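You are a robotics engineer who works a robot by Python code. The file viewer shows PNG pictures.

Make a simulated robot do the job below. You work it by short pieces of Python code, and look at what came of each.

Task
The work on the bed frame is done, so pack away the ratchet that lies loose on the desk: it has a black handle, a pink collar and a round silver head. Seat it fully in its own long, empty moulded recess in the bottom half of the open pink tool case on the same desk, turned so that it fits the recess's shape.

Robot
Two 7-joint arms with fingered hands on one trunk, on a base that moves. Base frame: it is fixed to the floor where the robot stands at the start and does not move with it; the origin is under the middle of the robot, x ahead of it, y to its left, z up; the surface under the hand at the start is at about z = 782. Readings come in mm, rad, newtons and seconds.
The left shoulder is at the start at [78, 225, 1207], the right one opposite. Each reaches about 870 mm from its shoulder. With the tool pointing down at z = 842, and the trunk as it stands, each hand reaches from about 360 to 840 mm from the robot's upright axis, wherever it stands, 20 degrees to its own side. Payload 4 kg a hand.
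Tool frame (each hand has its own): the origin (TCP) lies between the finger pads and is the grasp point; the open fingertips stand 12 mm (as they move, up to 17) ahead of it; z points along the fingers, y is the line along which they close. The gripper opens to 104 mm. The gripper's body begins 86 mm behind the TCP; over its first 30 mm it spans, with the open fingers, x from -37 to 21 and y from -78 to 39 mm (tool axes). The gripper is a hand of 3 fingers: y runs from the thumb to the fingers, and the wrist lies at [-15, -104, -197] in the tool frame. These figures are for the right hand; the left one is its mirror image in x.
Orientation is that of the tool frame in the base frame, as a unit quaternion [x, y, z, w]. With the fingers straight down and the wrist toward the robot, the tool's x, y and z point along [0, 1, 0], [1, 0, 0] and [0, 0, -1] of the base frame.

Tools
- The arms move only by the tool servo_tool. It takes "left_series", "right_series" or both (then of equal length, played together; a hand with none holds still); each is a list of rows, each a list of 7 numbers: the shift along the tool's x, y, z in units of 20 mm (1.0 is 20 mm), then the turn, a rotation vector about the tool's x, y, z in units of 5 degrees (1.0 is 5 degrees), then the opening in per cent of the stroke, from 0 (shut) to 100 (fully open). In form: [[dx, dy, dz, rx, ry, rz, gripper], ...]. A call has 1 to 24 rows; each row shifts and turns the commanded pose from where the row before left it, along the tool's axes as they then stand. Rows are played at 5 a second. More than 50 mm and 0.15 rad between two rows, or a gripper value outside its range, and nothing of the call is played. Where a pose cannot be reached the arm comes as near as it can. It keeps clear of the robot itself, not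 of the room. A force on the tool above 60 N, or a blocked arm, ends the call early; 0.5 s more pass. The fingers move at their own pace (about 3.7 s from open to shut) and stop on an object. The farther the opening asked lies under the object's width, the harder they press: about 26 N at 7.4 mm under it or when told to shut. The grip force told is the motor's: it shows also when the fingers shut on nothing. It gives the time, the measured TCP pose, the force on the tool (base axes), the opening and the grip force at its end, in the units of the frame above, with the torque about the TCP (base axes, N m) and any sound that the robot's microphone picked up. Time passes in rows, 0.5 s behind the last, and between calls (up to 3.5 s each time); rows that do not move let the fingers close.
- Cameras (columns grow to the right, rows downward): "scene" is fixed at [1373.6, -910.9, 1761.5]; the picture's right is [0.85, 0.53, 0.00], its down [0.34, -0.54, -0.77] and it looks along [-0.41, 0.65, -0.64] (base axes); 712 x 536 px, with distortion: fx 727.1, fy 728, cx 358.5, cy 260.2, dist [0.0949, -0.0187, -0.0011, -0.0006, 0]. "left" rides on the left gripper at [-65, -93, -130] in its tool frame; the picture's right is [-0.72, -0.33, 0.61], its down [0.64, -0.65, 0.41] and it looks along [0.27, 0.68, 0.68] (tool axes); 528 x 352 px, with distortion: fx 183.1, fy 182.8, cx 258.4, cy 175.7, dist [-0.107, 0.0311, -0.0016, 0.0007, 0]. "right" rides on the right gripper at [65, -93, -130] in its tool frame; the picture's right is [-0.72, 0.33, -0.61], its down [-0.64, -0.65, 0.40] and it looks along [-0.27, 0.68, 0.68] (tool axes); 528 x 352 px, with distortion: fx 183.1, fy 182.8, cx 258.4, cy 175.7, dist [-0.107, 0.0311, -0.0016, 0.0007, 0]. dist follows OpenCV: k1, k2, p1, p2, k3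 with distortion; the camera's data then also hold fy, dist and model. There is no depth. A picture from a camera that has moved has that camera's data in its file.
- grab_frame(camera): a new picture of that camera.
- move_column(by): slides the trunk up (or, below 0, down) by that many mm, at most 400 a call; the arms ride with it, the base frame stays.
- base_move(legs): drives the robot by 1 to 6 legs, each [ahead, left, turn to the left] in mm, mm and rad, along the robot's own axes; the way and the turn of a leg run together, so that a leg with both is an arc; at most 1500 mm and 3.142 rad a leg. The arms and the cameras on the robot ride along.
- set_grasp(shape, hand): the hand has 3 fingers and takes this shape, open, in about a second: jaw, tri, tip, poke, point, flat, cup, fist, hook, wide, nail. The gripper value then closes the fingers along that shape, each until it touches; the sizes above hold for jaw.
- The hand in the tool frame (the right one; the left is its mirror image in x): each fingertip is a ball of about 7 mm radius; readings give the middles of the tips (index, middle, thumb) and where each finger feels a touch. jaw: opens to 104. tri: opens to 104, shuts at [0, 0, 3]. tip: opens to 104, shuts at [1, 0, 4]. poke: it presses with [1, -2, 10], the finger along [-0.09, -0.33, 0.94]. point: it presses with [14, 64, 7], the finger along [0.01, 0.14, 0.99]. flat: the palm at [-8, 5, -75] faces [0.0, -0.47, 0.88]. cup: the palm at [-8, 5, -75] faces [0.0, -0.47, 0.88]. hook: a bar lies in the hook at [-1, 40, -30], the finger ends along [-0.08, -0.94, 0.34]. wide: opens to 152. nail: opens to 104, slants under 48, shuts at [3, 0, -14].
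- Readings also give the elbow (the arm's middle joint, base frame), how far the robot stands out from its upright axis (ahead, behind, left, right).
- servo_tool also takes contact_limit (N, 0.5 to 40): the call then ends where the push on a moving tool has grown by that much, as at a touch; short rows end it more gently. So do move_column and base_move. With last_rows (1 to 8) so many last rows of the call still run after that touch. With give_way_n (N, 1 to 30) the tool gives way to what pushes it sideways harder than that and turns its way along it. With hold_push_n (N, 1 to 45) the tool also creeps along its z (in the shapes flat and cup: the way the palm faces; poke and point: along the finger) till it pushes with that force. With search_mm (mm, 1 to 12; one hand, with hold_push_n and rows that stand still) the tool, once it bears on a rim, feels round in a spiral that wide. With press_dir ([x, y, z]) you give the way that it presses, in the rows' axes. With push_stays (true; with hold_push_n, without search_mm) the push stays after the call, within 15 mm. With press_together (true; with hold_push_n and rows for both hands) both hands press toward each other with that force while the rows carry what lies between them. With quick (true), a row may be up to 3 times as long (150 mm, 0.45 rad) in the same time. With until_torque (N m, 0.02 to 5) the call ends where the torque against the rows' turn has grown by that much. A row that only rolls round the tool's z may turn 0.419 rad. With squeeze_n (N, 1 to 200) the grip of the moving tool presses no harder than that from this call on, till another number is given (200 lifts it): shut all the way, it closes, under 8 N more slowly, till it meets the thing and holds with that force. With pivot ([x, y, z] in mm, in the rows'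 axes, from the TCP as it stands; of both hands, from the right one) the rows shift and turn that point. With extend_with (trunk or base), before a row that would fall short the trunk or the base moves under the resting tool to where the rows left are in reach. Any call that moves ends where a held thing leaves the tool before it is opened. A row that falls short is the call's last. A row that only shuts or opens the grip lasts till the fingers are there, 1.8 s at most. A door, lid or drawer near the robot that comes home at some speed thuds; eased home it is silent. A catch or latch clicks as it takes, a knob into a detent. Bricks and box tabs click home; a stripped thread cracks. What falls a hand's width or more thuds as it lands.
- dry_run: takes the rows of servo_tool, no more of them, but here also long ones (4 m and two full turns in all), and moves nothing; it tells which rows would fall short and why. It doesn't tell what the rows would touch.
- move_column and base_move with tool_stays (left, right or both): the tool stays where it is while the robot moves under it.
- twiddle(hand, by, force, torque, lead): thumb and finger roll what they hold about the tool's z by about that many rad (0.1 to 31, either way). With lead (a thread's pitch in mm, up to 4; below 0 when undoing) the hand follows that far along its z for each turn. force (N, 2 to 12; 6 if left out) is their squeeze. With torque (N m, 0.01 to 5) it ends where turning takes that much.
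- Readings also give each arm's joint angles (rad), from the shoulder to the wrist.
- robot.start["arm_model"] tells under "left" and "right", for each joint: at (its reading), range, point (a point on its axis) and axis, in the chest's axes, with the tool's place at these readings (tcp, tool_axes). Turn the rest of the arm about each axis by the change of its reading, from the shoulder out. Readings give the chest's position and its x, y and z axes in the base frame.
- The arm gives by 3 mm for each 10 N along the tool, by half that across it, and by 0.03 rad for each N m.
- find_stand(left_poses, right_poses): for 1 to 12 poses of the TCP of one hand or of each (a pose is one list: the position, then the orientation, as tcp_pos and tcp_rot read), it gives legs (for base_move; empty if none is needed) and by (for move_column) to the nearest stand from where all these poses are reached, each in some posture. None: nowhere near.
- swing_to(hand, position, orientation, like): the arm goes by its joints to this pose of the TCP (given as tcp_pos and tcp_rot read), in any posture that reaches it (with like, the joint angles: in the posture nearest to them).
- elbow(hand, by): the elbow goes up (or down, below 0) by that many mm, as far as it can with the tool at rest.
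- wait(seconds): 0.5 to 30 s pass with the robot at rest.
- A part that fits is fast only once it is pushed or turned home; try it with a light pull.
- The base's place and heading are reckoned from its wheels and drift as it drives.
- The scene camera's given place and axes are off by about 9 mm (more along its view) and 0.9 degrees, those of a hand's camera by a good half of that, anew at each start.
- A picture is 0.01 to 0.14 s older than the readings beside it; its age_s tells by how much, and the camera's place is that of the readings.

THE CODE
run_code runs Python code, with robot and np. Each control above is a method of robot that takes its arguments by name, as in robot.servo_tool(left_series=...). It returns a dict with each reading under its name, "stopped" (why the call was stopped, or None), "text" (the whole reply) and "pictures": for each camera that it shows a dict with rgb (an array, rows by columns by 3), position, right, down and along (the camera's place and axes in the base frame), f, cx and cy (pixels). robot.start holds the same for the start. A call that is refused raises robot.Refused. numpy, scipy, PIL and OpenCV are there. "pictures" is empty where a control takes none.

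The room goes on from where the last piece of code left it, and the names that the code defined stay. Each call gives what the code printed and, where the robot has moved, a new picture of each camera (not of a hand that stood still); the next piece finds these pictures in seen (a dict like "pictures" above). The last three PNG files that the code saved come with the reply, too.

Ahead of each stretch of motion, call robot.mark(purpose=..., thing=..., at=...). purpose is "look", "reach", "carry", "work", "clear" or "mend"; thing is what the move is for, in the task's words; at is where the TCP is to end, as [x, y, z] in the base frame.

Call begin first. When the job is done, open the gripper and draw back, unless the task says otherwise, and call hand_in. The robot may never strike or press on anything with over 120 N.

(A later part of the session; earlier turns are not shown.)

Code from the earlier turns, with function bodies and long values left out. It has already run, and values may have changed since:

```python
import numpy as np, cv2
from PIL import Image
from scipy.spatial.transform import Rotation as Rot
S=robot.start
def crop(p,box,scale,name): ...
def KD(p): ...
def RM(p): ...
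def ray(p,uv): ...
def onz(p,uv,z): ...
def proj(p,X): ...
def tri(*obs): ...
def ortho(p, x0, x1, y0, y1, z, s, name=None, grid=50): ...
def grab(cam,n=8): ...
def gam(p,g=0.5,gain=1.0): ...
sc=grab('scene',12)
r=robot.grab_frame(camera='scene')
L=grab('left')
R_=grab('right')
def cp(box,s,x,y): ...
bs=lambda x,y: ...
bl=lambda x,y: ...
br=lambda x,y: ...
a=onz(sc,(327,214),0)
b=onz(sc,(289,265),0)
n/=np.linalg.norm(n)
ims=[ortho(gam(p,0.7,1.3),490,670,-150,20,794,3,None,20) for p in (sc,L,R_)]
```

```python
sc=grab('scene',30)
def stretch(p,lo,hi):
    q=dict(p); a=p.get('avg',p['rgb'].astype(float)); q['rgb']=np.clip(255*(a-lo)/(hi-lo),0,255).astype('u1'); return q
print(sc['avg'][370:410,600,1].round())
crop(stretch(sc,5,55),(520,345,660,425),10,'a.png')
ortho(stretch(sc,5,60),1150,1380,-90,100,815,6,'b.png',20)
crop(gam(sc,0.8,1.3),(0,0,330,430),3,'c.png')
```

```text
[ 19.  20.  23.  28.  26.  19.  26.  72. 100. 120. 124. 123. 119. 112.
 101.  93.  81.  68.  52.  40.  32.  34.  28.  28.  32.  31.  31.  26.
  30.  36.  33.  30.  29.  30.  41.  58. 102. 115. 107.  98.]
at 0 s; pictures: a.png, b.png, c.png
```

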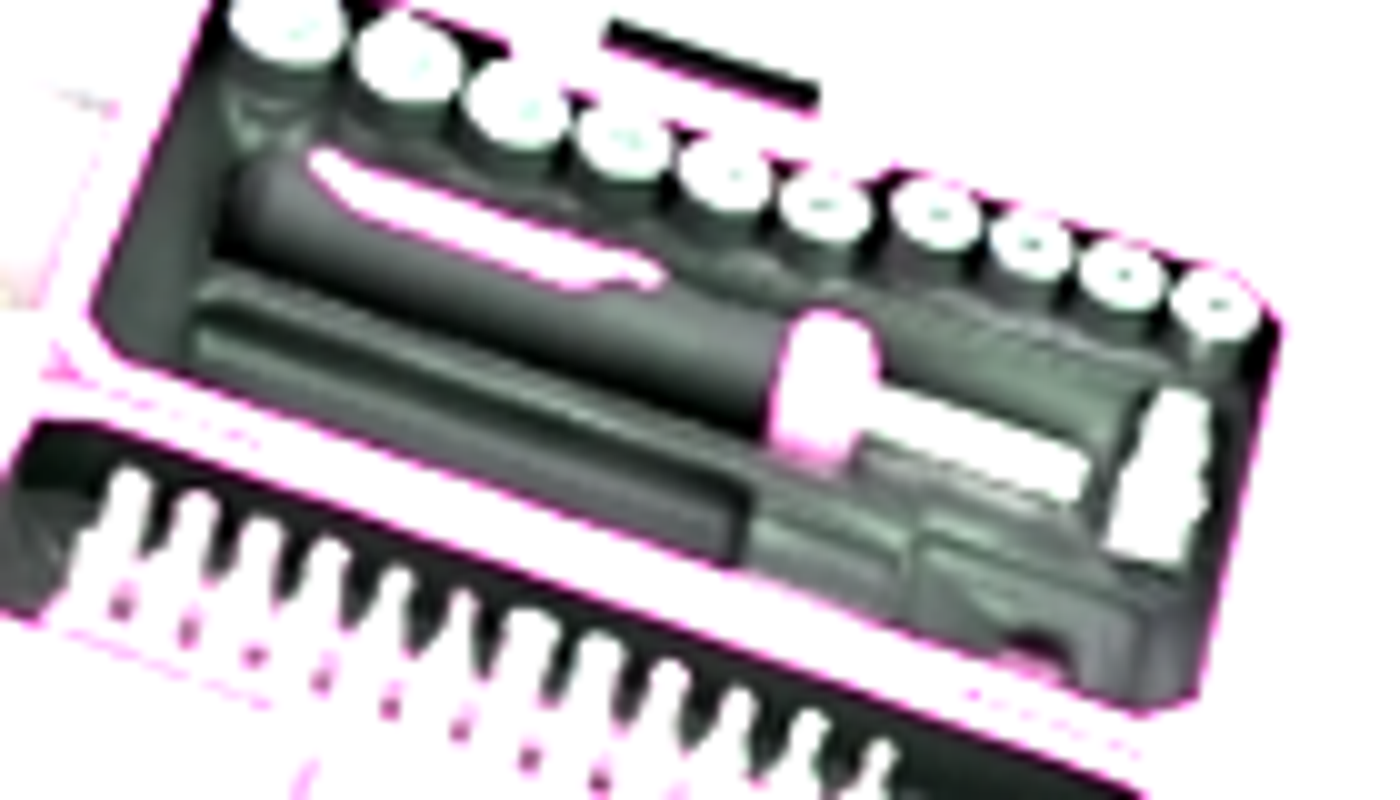

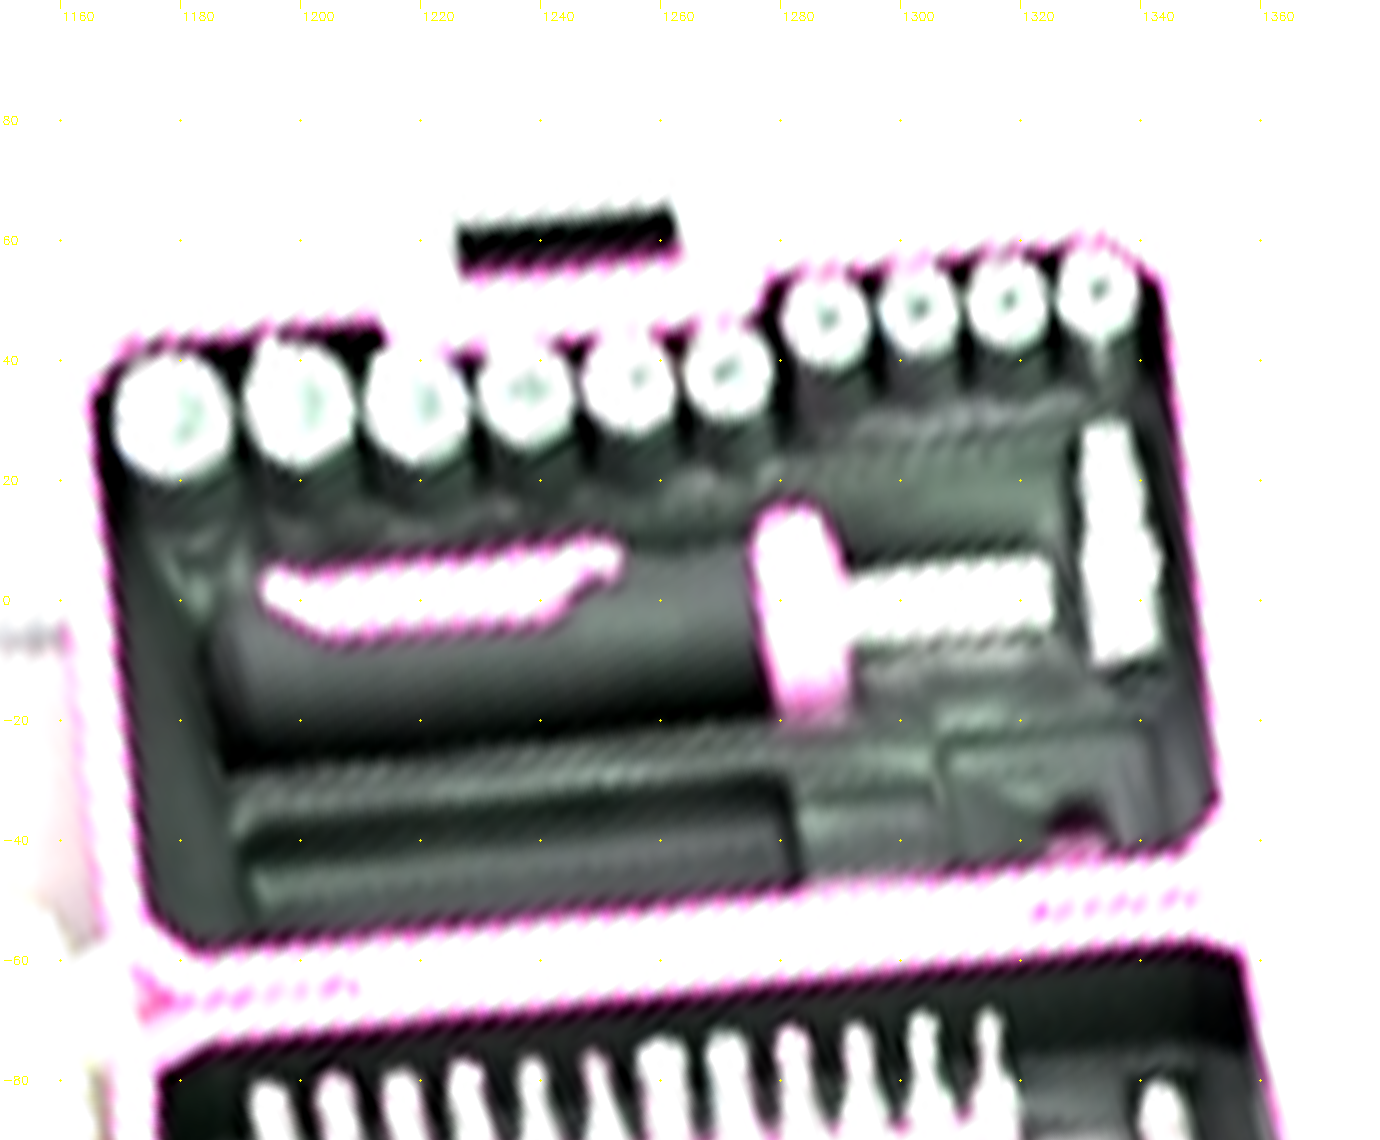

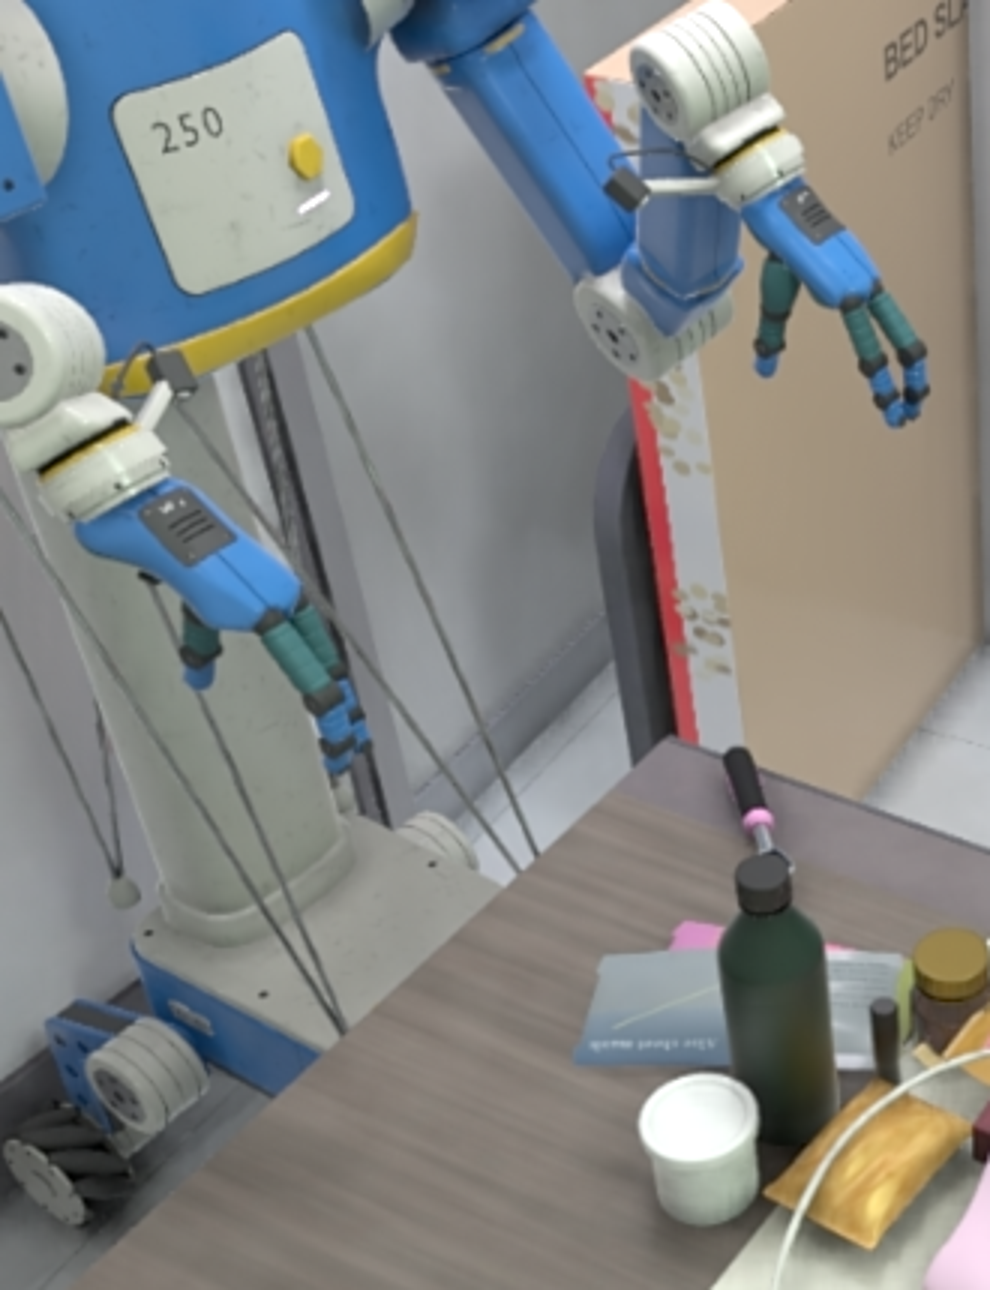

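```python
ST=dict(S)
def upd(r):
    for k,v in r.items():
        if k!='pictures': ST[k]=v
    return r
def pose(h='right'): return np.array(ST[h+'_tcp_pos'],float),Rot.from_quat(ST[h+'_tcp_rot'])
def down(hd,pitch=0,roll=0):
    a=np.radians(hd); y=np.array([np.cos(a),np.sin(a),0]); z=np.array([0,0,-1.]); x=np.cross(y,z)
    return Rot.from_matrix(np.stack([x,y,z],1))*Rot.from_rotvec([0,np.radians(pitch),0])*Rot.from_rotvec([np.radians(roll),0,0])
def rows_from(ps,Rs,gs,p0,R0):
    rows=[]
    for p,Rr,g in zip(ps,Rs,gs):
        d=R0.inv().apply(p-p0)/20; w=np.degrees((R0.inv()*Rr).as_rotvec())/5
        rows.append([*map(float,d),*map(float,w),float(g)]); p0,R0=p,Rr
    return rows
def path(p1,R1,g0,g1,n,h='right',ctrl=None,ease=True,start=None):
    p0,R0=start or pose(h); p1=np.array(p1,float); t=np.arange(1,n+1)/n
    s=(0.5*t+0.5*(3*t*t-2*t**3)) if ease else t
    c=(p0+p1)/2 if ctrl is None else np.array(ctrl,float)
    ps=[(1-u)**2*p0+2*u*(1-u)*c+u*u*p1 for u in s]
    w=(R0.inv()*R1).as_rotvec(); Rs=[R0*Rot.from_rotvec(w*u) for u in s]
    return rows_from(ps,Rs,g0+(g1-g0)*t,p0,R0)
def show(r,h='right'):
    print('stopped',r['stopped']); print('\n'.join(l for l in r['text'].split('\n') if not l.startswith('left' if h=='right' else 'right')))
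rows=path([568,-60,865],down(50),100,45,14,ctrl=[545,-110,975])
print(robot.dry_run(right_series=rows)['text'])
for (bx,by,bh) in [(650,300,0),(650,290,-12),(700,300,-10),(750,300,-15)]:
    a=np.radians(bh); rel=Rot.from_euler('z',-a).apply([1250-bx,-35-by,0])
    p0,R0=pose()
    rr=rows_from([np.array([568,-60,800.]),np.array([568,-60,920.]),rel+[0,0,900],rel+[0,0,815]],[down(50),down(50),down(95.5-bh),down(95.5-bh)],[40]*4,p0,R0)
    print(bx,by,bh,rel.round(),robot.dry_run(right_series=rr)['text'])
```

```text
every row is in reach
right fingertips at the last pose, as now bent (base frame): [[600.0, -10.0, 864.0], [614.0, -21.0, 863.0], [530.0, -104.0, 865.0]]
650 300 0 [ 600. -335.    0.] every row is in reach
right fingertips at the last pose, as now bent (base frame): [[588.0, -277.0, 814.0], [605.0, -274.0, 813.0], [606.0, -393.0, 815.0]]
650 290 -12 [ 654. -193.    0.] right hand would fall short: row 4 (row 4: the arm is stretched; short by 11.0 mm and 0.0 rad; the last pose is in reach with the trunk moved by -50.0 mm; with extend_with the robot looks for a place from which the rows are in reach)
right fingertips at the last pose, as now bent (base frame): [[631.0, -138.0, 814.0], [647.0, -132.0, 813.0], [672.0, -248.0, 815.0]]
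700 300 -10 [ 600. -234.    0.] every row is in reach
right fingertips at the last pose, as now bent (base frame): [[578.0, -179.0, 814.0], [594.0, -173.0, 813.0], [615.0, -290.0, 815.0]]
750 300 -15 [ 570. -194.    0.] every row is in reach
right fingertips at the last pose, as now bent (base frame): [[544.0, -141.0, 814.0], [559.0, -134.0, 813.0], [590.0, -248.0, 815.0]]
at 0 s; pictures: scene
```

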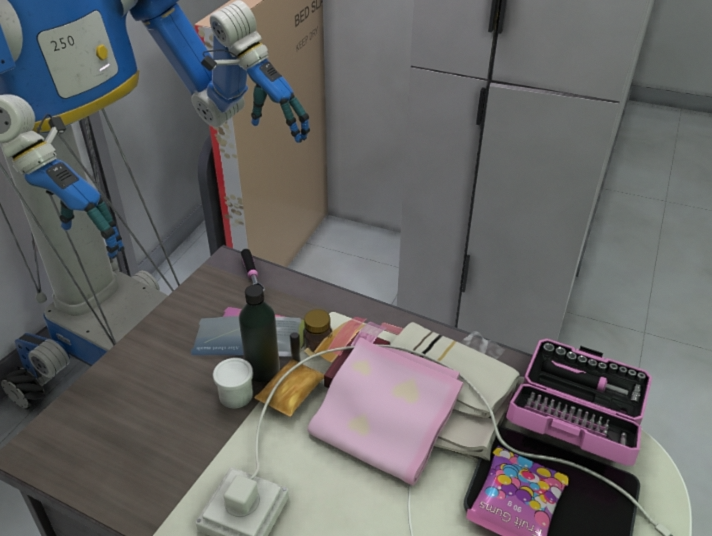

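```python
VIEWS=[dict(tag='start',pose=pose(),right=R_,scene=sc,left=L,st=dict(ST))]
def snap(tag,cams=('right','scene','left'),n=6):
    v=dict(tag=tag,pose=pose(),st=dict(ST))
    for c in cams: v[c]=grab(c,n)
    VIEWS.append(v); return v
robot.mark(purpose='reach',thing='ratchet',at=[568,-60,799])
r=upd(robot.servo_tool(right_series=path([568,-60,855],down(50),100,48,15,ctrl=[550,-100,975]))); show(r)
v=snap('pre')
crop(gam(v['right'],0.8,1.1),(0,0,528,352),2.5,'a.png')
ims=[ortho(gam(v[c],0.7,1.3),490,670,-150,20,793,3,None,20) for c in ('scene','left','right')]
Image.fromarray(np.hstack(ims)).save('b.png')
```

```text
stopped None
clock: 4.2
right_tcp_pos: [568.6, -57.7, 857.8]
right_tcp_rot: [0.342, 0.94, 0.002, 0.002]
right_contact_force: [-0.1, 0.1, -0.4]
right_torque: [0.0, 0.04, 0.02]
right_finger_gap: 50.4
right_gripper_force: 0.1
right_shape: jaw
right_fingertips: [[5.3, 31.9, 4.7], [-10.2, 33.0, 3.8], [0.1, -32.9, 2.6]]
right_joint angles: [0.679, 0.674, -0.764, 1.738, 0.934, -1.073, 0.031]
right_elbow: [292.4, -380.8, 1022.9]
right joints allow a turn about the tool's z of: [1.745, -2.793]
trunk travel left (down, up): [-621.0, 319.0]
robot x, y, heading: [3.5, 1.0, -0.001]
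stands out: [626.0, 304.0, 334.0, 462.0]
chest position: [2.1, -0.2, 1204.4]
chest axes: [[1.0, 0.0, -0.0023], [0.0, 1.0, 0.0003], [0.0023, -0.0003, 1.0]]
at 4 s; pictures: scene, right, a.png, b.png
```

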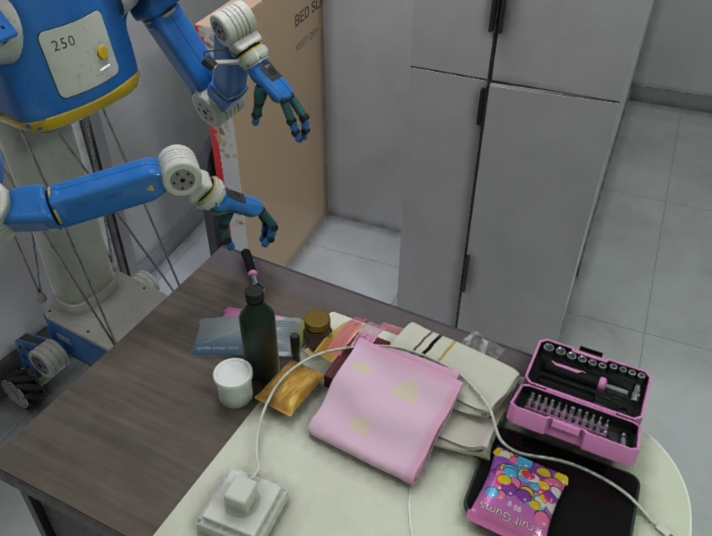

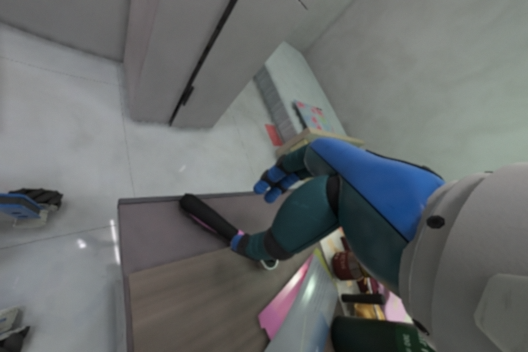

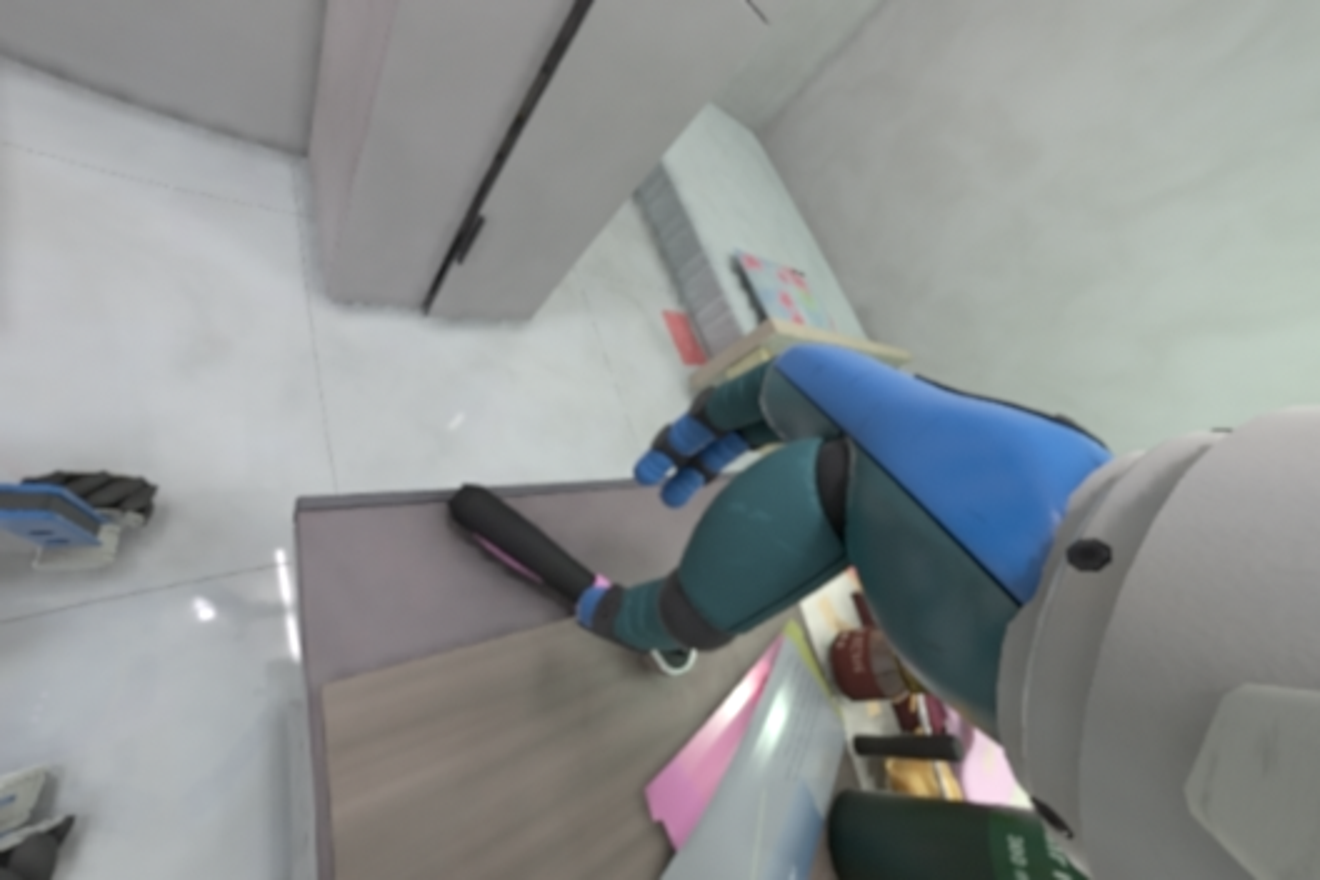

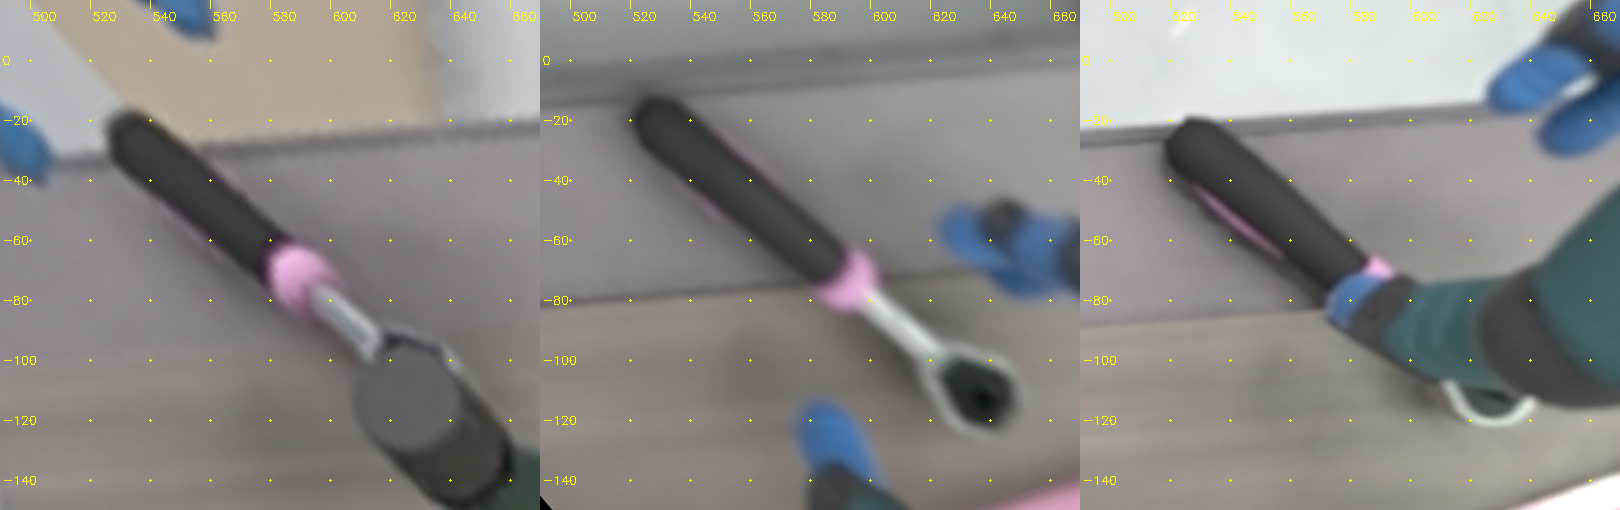

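```python
def tips(st,h='right'):
    return np.array(st[h+'_tcp_pos'])+Rot.from_quat(st[h+'_tcp_rot']).apply(np.array(st[h+'_fingertips']))
def zoom(p,box,s,pts=(),rad=None,lines=(),col=(255,255,0)):
    im=np.array(Image.fromarray(p['rgb']).crop(box).resize((int((box[2]-box[0])*s),int((box[3]-box[1])*s)),Image.BICUBIC))
    T=lambda X:((proj(p,X)+.5-np.array(box[:2]))*s)
    for X in pts:
        X=np.array(X,float);u=T(X)[0]; cv2.circle(im,tuple(int(round(a)) for a in u),2,col,-1)
        if rad:
            d=X-p['position'];d/=np.linalg.norm(d);e=np.cross(d,[0,0,1]);e/=np.linalg.norm(e);f=np.cross(d,e)
            t=np.linspace(0,2*np.pi,40); cv2.polylines(im,[T(X+rad*(np.outer(np.cos(t),e)+np.outer(np.sin(t),f))).round().astype('i4')],False,col,1)
    for ln in lines: cv2.polylines(im,[T(ln).round().astype('i4')],False,col,1)
    return im
def save(ims,name):
    if not isinstance(ims,list): ims=[ims]
    H=max(i.shape[0] for i in ims); Image.fromarray(np.hstack([np.pad(i,((0,H-i.shape[0]),(0,0),(0,0))) for i in ims])).save(name)
v0,v1=VIEWS
save([zoom(gam(v0['right'],.7),(205,150,305,295),6,tips(v0['st']),7),zoom(gam(v1['right'],.7),(170,150,305,295),6,tips(v1['st']),7)],'a.png')
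save([zoom(gam(v0['scene'],.7),(50,190,140,270),6,tips(v0['st']),7),zoom(gam(v1['scene'],.7),(205,205,295,295),6,tips(v1['st']),7),zoom(gam(v1['scene'],.7),(240,90,320,160),6,tips(v1['st'],'left'),7)],'b.png')
save([zoom(gam(v1['left'],.7),(340,30,480,180),6,tips(v1['st']),7)],'c.png')
```

```text
at 4 s; pictures: a.png, b.png, c.png
```

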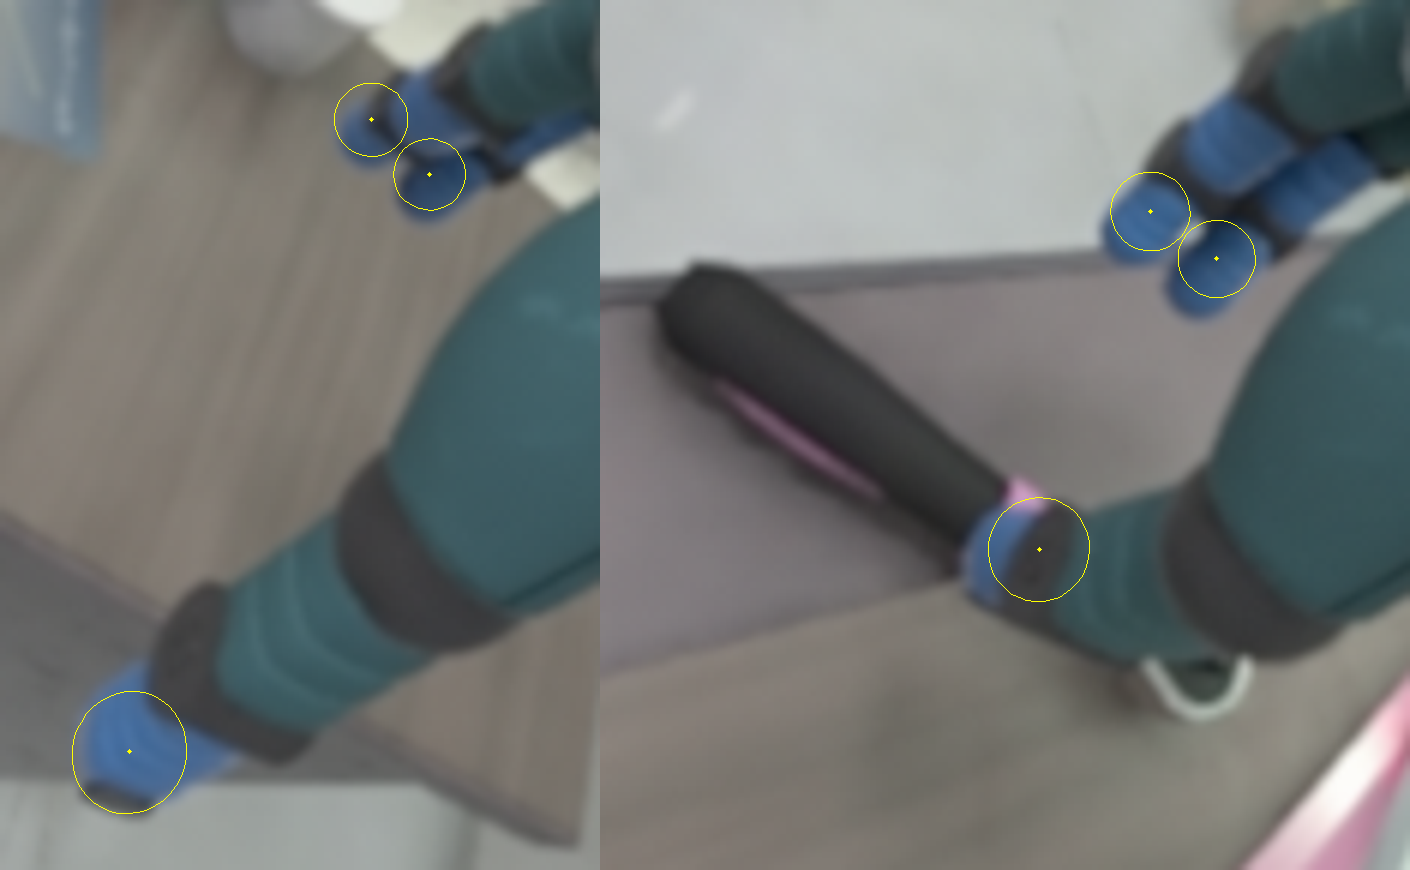

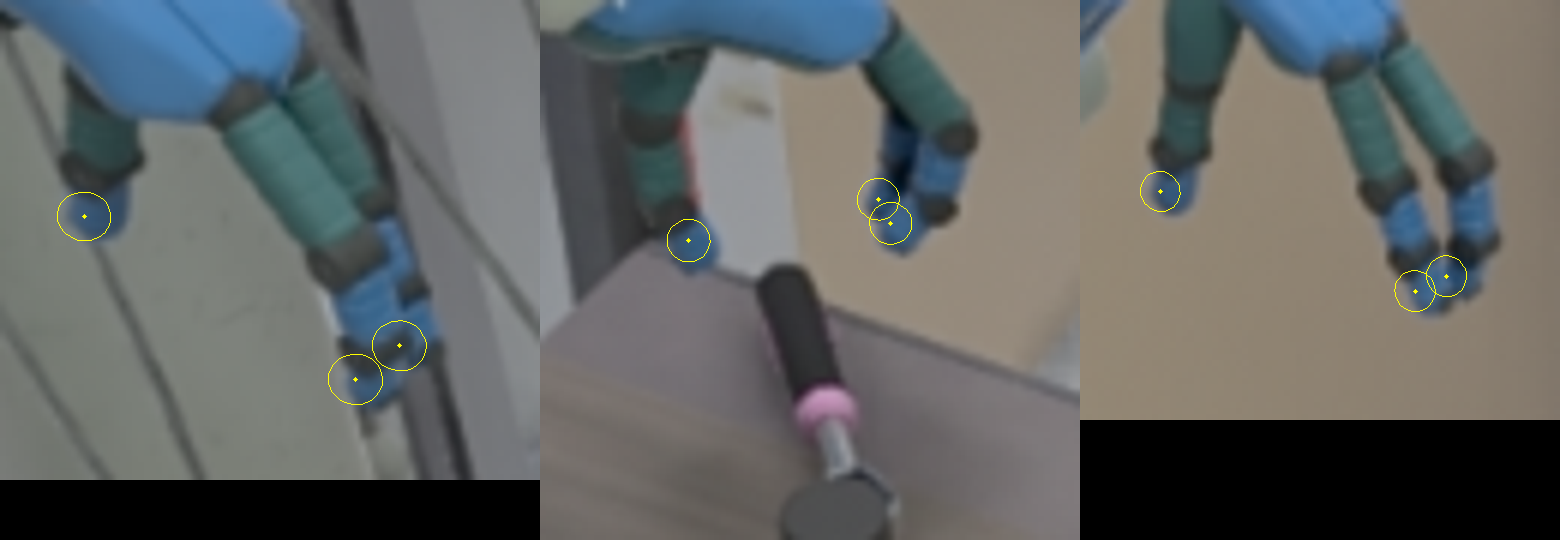

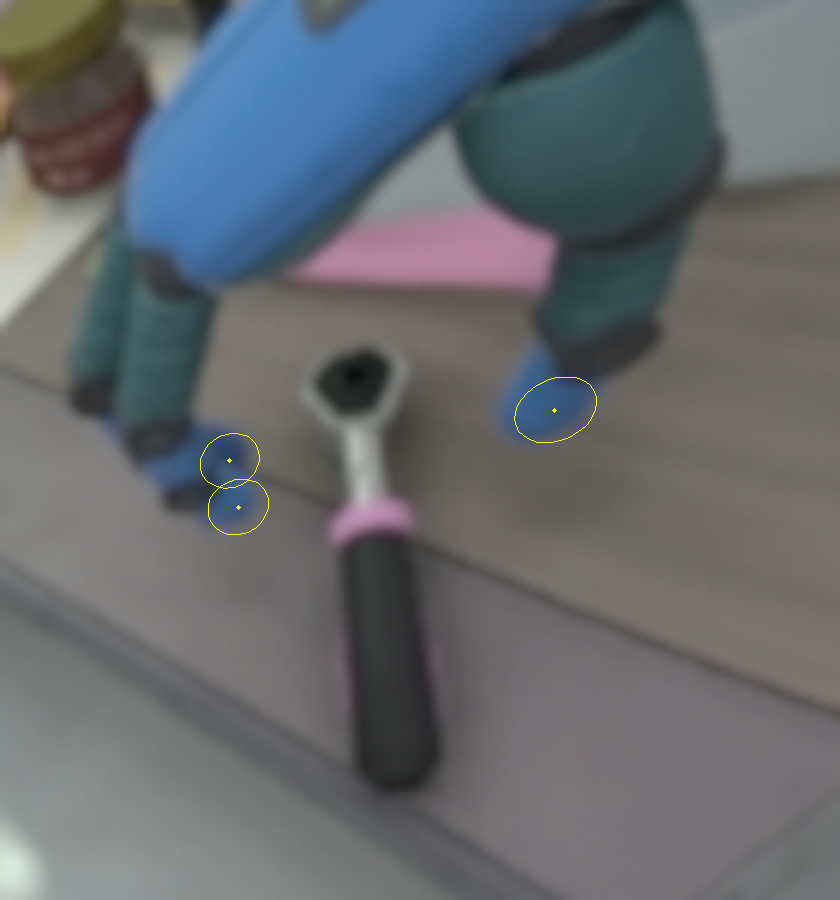

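```python
from scipy.optimize import least_squares
CAL={c:np.zeros(6) for c in ('scene','right','left')}
def cal(p,c,x=None):
    x=CAL[c] if x is None else x
    q=dict(p); M=RM(p); U,_,Vt=np.linalg.svd(M); M=U@Vt
    q['position']=np.array(p['position'])+M@x[:3]; M2=M@Rot.from_rotvec(x[3:]).as_matrix()
    q['right'],q['down'],q['along']=M2.T; return q
OBS=[] # name/point, view, cam, uv, sigma
def add(vi,c,box,s,d,sig=0.7):
    for k,xy in d.items(): OBS.append((k,vi,c,np.array(cp(box,s,*xy)),sig))
add(0,'right',(10,10),4,dict(wood=(277,582),cream=(697,299),pink=(642,537),green=(733,356),wardR=(140,199),red1=(400,45),red2=(527,143),blue1=(845,666),blue2=(688,626)))
add(0,'left',(220,0),4,dict(wood=(1068,607),cream=(461,352),pink=(893,319),green=(538,306),blue1=(1217,9),blue2=(1096,227)))
add(0,'scene',(180,230),6,dict(wood=(150,198),pink=(283,462),blue1=(66,749),blue2=(124,532)))
add(1,'right',(0,0),2.5,dict(wood=(324,686),pink=(645,792),green=(795,618),wardR=(528,320),red1=(663,310),red2=(685,365)))
add(0,'scene',(490,320),6,dict(ff=(955,320),fn=(318,120),hf=(890,600),lf=(870,775),ln=(145,510),col=(675,365),latch=(608,183)),1)
add(0,'left',(225,5),10,dict(ff=(100,632),fn=(232,705),hf=(268,435),lf=(345,160),ln=(535,140),col=(220,572),latch=(168,718)),1)
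add(0,'right',(210,15),12,dict(ff=(315,105),fn=(158,175),hf=(548,330),lf=(820,415),ln=(760,535),col=(362,240),latch=(175,135)),1)
add(0,'left',(375,80),11,dict(rcol=(293,412),rhead=(260,145),rend=(340,850)))
add(0,'right',(60,90),11,dict(rcol=(748,250),rhead=(1075,268),rend=(130,195)))
add(1,'scene',(205,205),6,dict(rcol=(827-540,409),rend=(783-540,283)))
add(1,'right',(170,150),6,dict(rend=(690-600,297)),1)
def addtips(vi,c,box,s,xys,h='right',sig=0.8):
    for X,xy in zip(tips(VIEWS[vi]['st'],h),xys):
        if xy: OBS.append((X,vi,c,np.array(cp(box,s,*xy)),sig))
addtips(0,'right',(205,150),6,[(371,136),(428,191),None],sig=1.2)
addtips(1,'right',(170,150),6,[(1137-600,232),(1200-600,286),(1012-600,558)],sig=1.2)
addtips(0,'scene',(50,190),6,[None,(374,387),(102,218)])
addtips(1,'scene',(205,205),6,[None,(901-540,235),(698-540,252)])
addtips(1,'scene',(240,90),6,[(1432-1080,300),(1465-1080,283),(1175-1080,198)],'left')
addtips(1,'left',(340,30),6,[(228,505),(222,458),(535,408)])
def ba():
    names=sorted({o[0] for o in OBS if isinstance(o[0],str)})
    X0=[tri(*[(VIEWS[o[1]][o[2]],o[3]) for o in OBS if isinstance(o[0],str) and o[0]==n])[0] for n in names]
    cs=['scene','right','left']; pr=np.array([7,7,10,.011,.011,.011]+[3.5,3.5,4.5,.006,.006,.006]*2)
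    def f(x):
        res=[x[:18]]; C=(x[:18]*pr).reshape(3,6); cams={}
        for k,vi,c,uv,sg in OBS:
            if (vi,c) not in cams: cams[vi,c]=cal(VIEWS[vi][c],c,C[cs.index(c)])
            X=x[18:].reshape(-1,3)[names.index(k)] if isinstance(k,str) else k
            res.append((proj(cams[vi,c],X)[0]-uv)/sg)
        return np.concatenate(res)
    s=least_squares(f,np.r_[np.zeros(18),np.ravel(X0)],loss='soft_l1',f_scale=2)
    for c,x in zip(cs,(s.x[:18]*pr).reshape(3,6)): CAL[c]=x; print(c,x[:3].round(1),np.degrees(x[3:]).round(2))
    e=s.fun[18:].reshape(-1,2); print('rms',np.sqrt((e**2).mean()),[(o[0] if isinstance(o[0],str) else 'tip',o[1],o[2],ee.round(1)) for o,ee in zip(OBS,e) if abs(ee).max()>1.6])
    return dict(zip(names,s.x[18:].reshape(-1,3).round(1)))
PT=ba(); print(PT)
ims=[ortho(gam(cal(VIEWS[i][c],c),0.7,1.3),500,660,-140,0,793,3,None,20) for i,c in ((1,'scene'),(1,'left'),(0,'right'),(1,'right'))]
Image.fromarray(np.vstack([np.hstack(ims[:2]),np.hstack(ims[2:])])).save('b.png')
```

```text
scene [-1.1 -2.8 -1.9] [ 0.04 -0.1  -0.32]
right [ 2.4 -2.5 -8.1] [ 0.46 -0.14 -0.42]
left [-0.6  1.  -2. ] [-0.28  0.46 -0.14]
rms 0.599969066802038 [('rend', 0, 'left', array([0.8, 2.2])), ('tip', 0, 'right', array([-1.7,  0.6])), ('tip', 1, 'right', array([ 2. , -0.5]))]
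{'blue1': array([ 625.8, -301.2,  783.2]), 'blue2': array([ 578.3, -221. ,  783.4]), 'col': array([1277.3,   16.8,  809.9]), 'cream': array([781.7, -68.9, 782.2]), 'ff': array([1337.8,   74.4,  811.9]), 'fn': array([1158.5,   51.9,  812.5]), 'green': array([ 763.2, -114.6,  783.8]), 'hf': array([1350.7,  -40.4,  816.3]), 'latch': array([1237.5,   81.4,  802. ]), 'lf': array([1362.7, -142.3,  867.6]), 'ln': array([1185.7, -164.4,  869.8]), 'pink': array([ 600.4, -170.3,  784.6]), 'rcol': array([586.9, -74.1, 795.1]), 'red1': array([1944. , 1321.1, -235.7]), 'red2': array([1923.5,  954.6, -172.9]), 'rend': array([524.8, -22.1, 790.1]), 'rhead': array([ 629.4, -109.3,  798.9]), 'wardR': array([1113.9,  927.2, -134.1]), 'wood': array([470.3, -92. , 781.8])}
at 4 s; pictures: b.png
```

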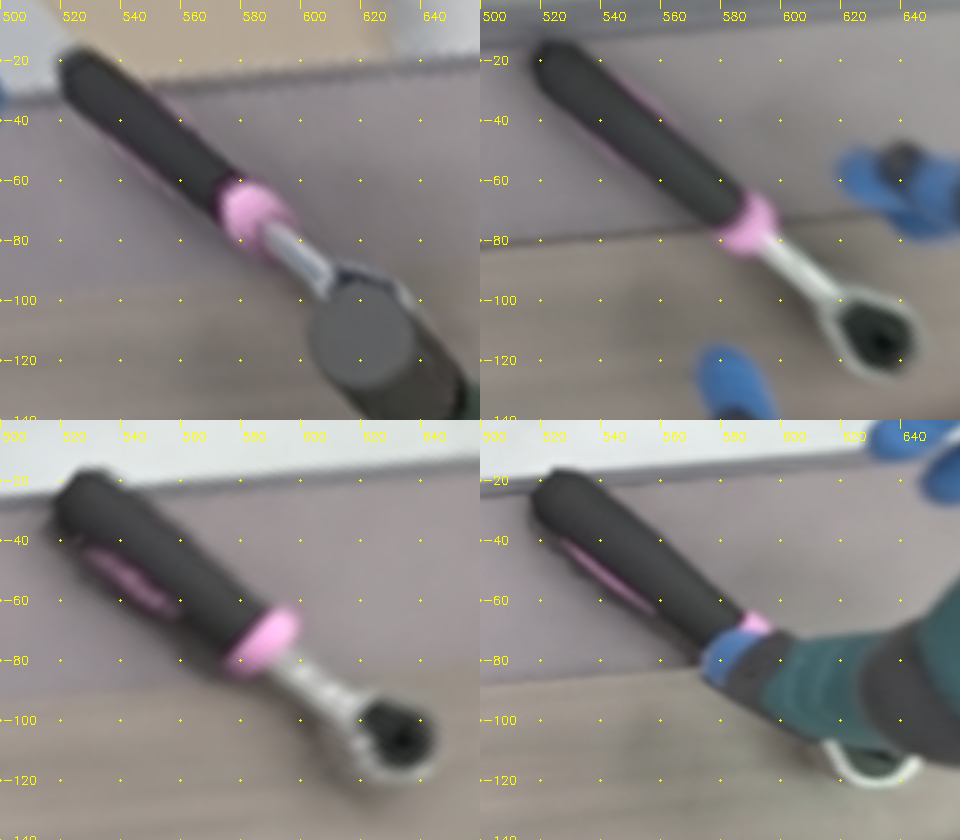

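```python
robot.mark(purpose='reach',thing='ratchet',at=[567,-58,798])
r=upd(robot.servo_tool(right_series=path([567.2,-58.1,798],down(50.6),48,34,8))); show(r)
v=snap('down')
save([zoom(gam(cal(v['right'],'right'),.7),(150,130,320,290),5,tips(v['st']),7),zoom(gam(cal(v['left'],'left'),.7),(355,70,455,180),7,tips(v['st']),7)],'a.png')
```

```text
stopped None
clock: 6.2
right_tcp_pos: [565.9, -58.0, 797.8]
right_tcp_rot: [0.338, 0.941, -0.003, -0.002]
right_contact_force: [0.3, 0.3, 0.1]
right_torque: [0.0, 0.01, 0.03]
right_finger_gap: 36.7
right_gripper_force: 0.0
right_shape: jaw
right_fingertips: [[6.8, 25.0, 4.2], [-11.8, 25.4, 3.9], [1.0, -26.4, 2.7]]
right_joint angles: [0.625, 0.625, -0.813, 1.627, 0.901, -0.967, -0.04]
right_elbow: [278.8, -371.6, 1005.0]
right joints allow a turn about the tool's z of: [2.269, -2.094]
trunk travel left (down, up): [-621.0, 319.0]
robot x, y, heading: [3.5, 1.0, -0.001]
stands out: [621.0, 304.0, 334.0, 452.0]
chest position: [2.1, -0.1, 1204.4]
chest axes: [[1.0, 0.0, -0.0023], [0.0, 1.0, 0.0002], [0.0023, -0.0002, 1.0]]
at 6 s; pictures: scene, right, a.png
```

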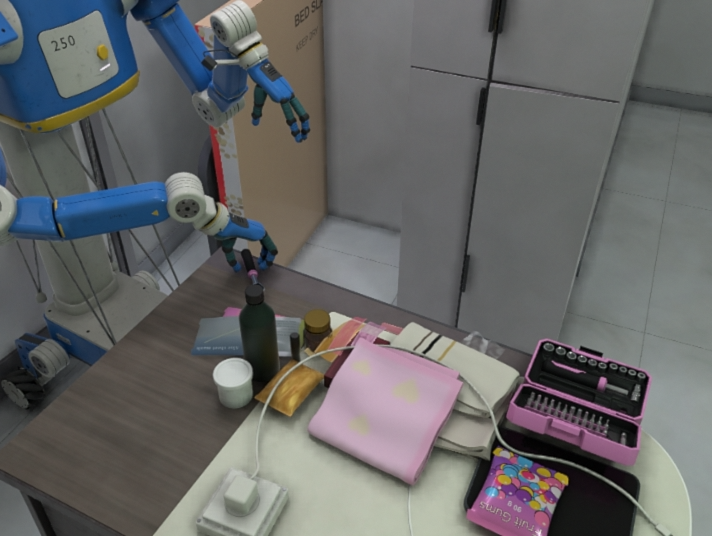

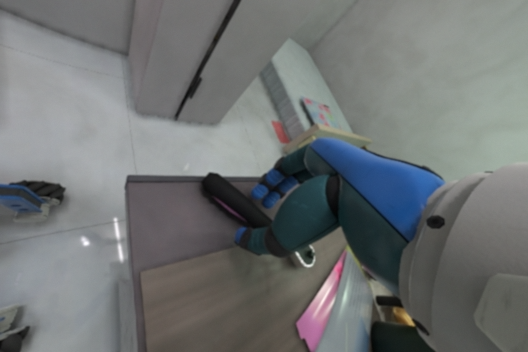

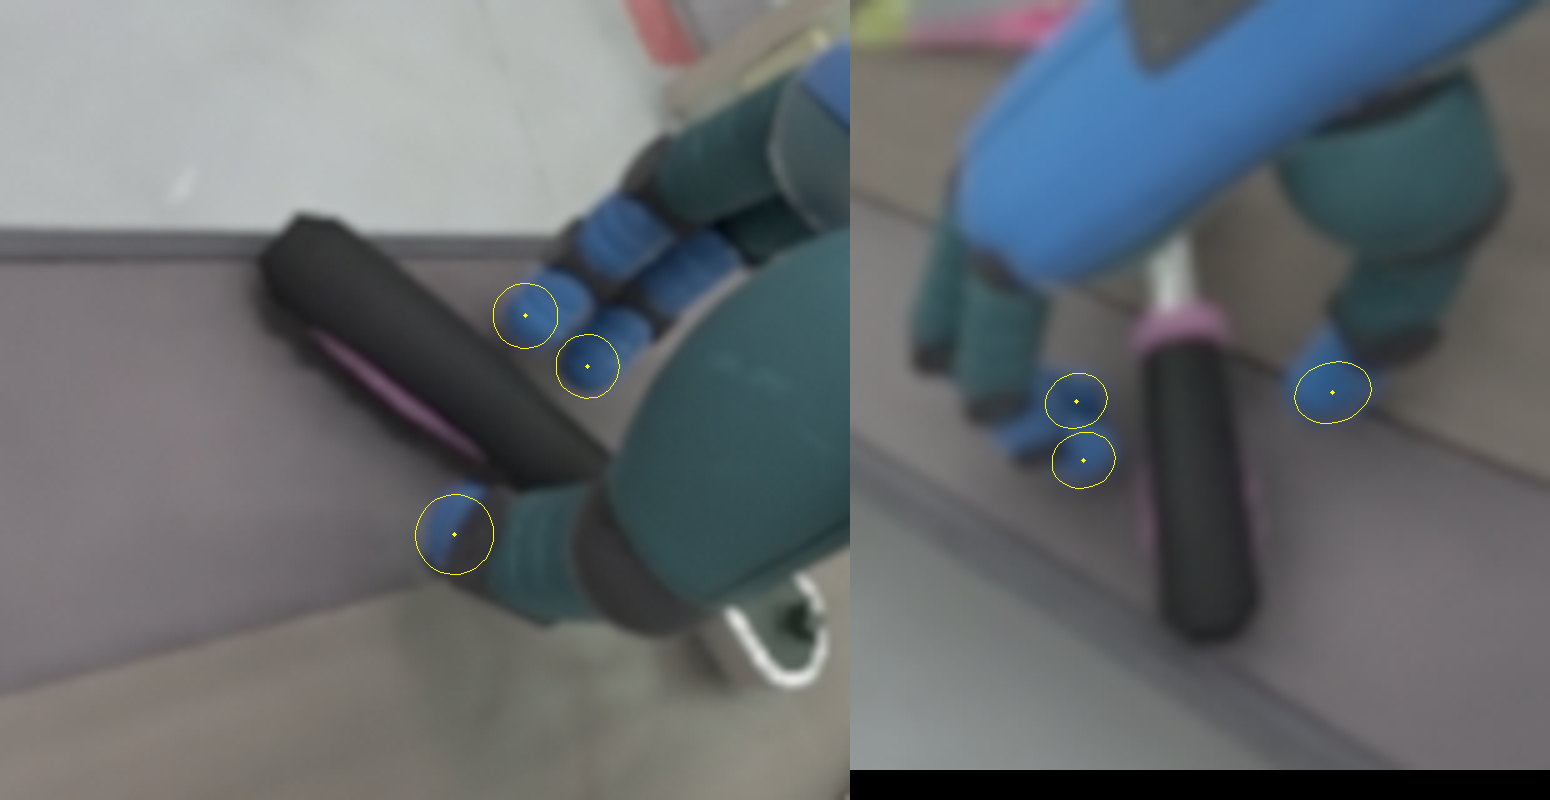

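```python
r=upd(robot.servo_tool(right_series=[[0,0.06,0,0,0,0,26],[0,0,0,0,0,0,18],[0,0,0,0,0,0,0],[0,0,0,0,0,0,0]],squeeze_n=20)); show(r)
v=snap('grip')
save([zoom(gam(cal(v['right'],'right'),.7),(150,130,330,290),5,tips(v['st']),7),zoom(gam(cal(v['left'],'left'),.7),(355,70,455,180),7,tips(v['st']),7)],'a.png')
```

```text
stopped None
clock: 8.0
right_tcp_pos: [567.2, -57.0, 799.2]
right_tcp_rot: [0.337, 0.941, -0.002, -0.001]
right_contact_force: [1.4, 0.0, 2.0]
right_mean force: [0.3, 0.25, 0.41]
right_torque: [0.03, 0.01, 0.0]
right_finger_gap: 16.6
right_gripper_force: 9.5
right_shape: jaw
right_fingertips: [[6.7, 14.5, 2.7], [-11.4, 13.3, 3.3], [0.0, -12.5, 1.3]]
right_touch: [[5.9, 11.2, 5.8], [-10.5, 8.9, 5.1], [-0.2, -8.2, 4.6]]
right_joint angles: [0.628, 0.623, -0.813, 1.627, 0.901, -0.969, -0.038]
right_elbow: [282.4, -371.0, 1005.8]
right joints allow a turn about the tool's z of: [2.269, -2.094]
trunk travel left (down, up): [-621.0, 319.0]
robot x, y, heading: [3.5, 1.0, -0.001]
stands out: [617.0, 304.0, 334.0, 452.0]
chest position: [2.1, -0.0, 1204.4]
chest axes: [[1.0, 0.0, -0.0023], [0.0, 1.0, 0.0001], [0.0023, -0.0001, 1.0]]
at 8 s; pictures: scene, right, a.png
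```

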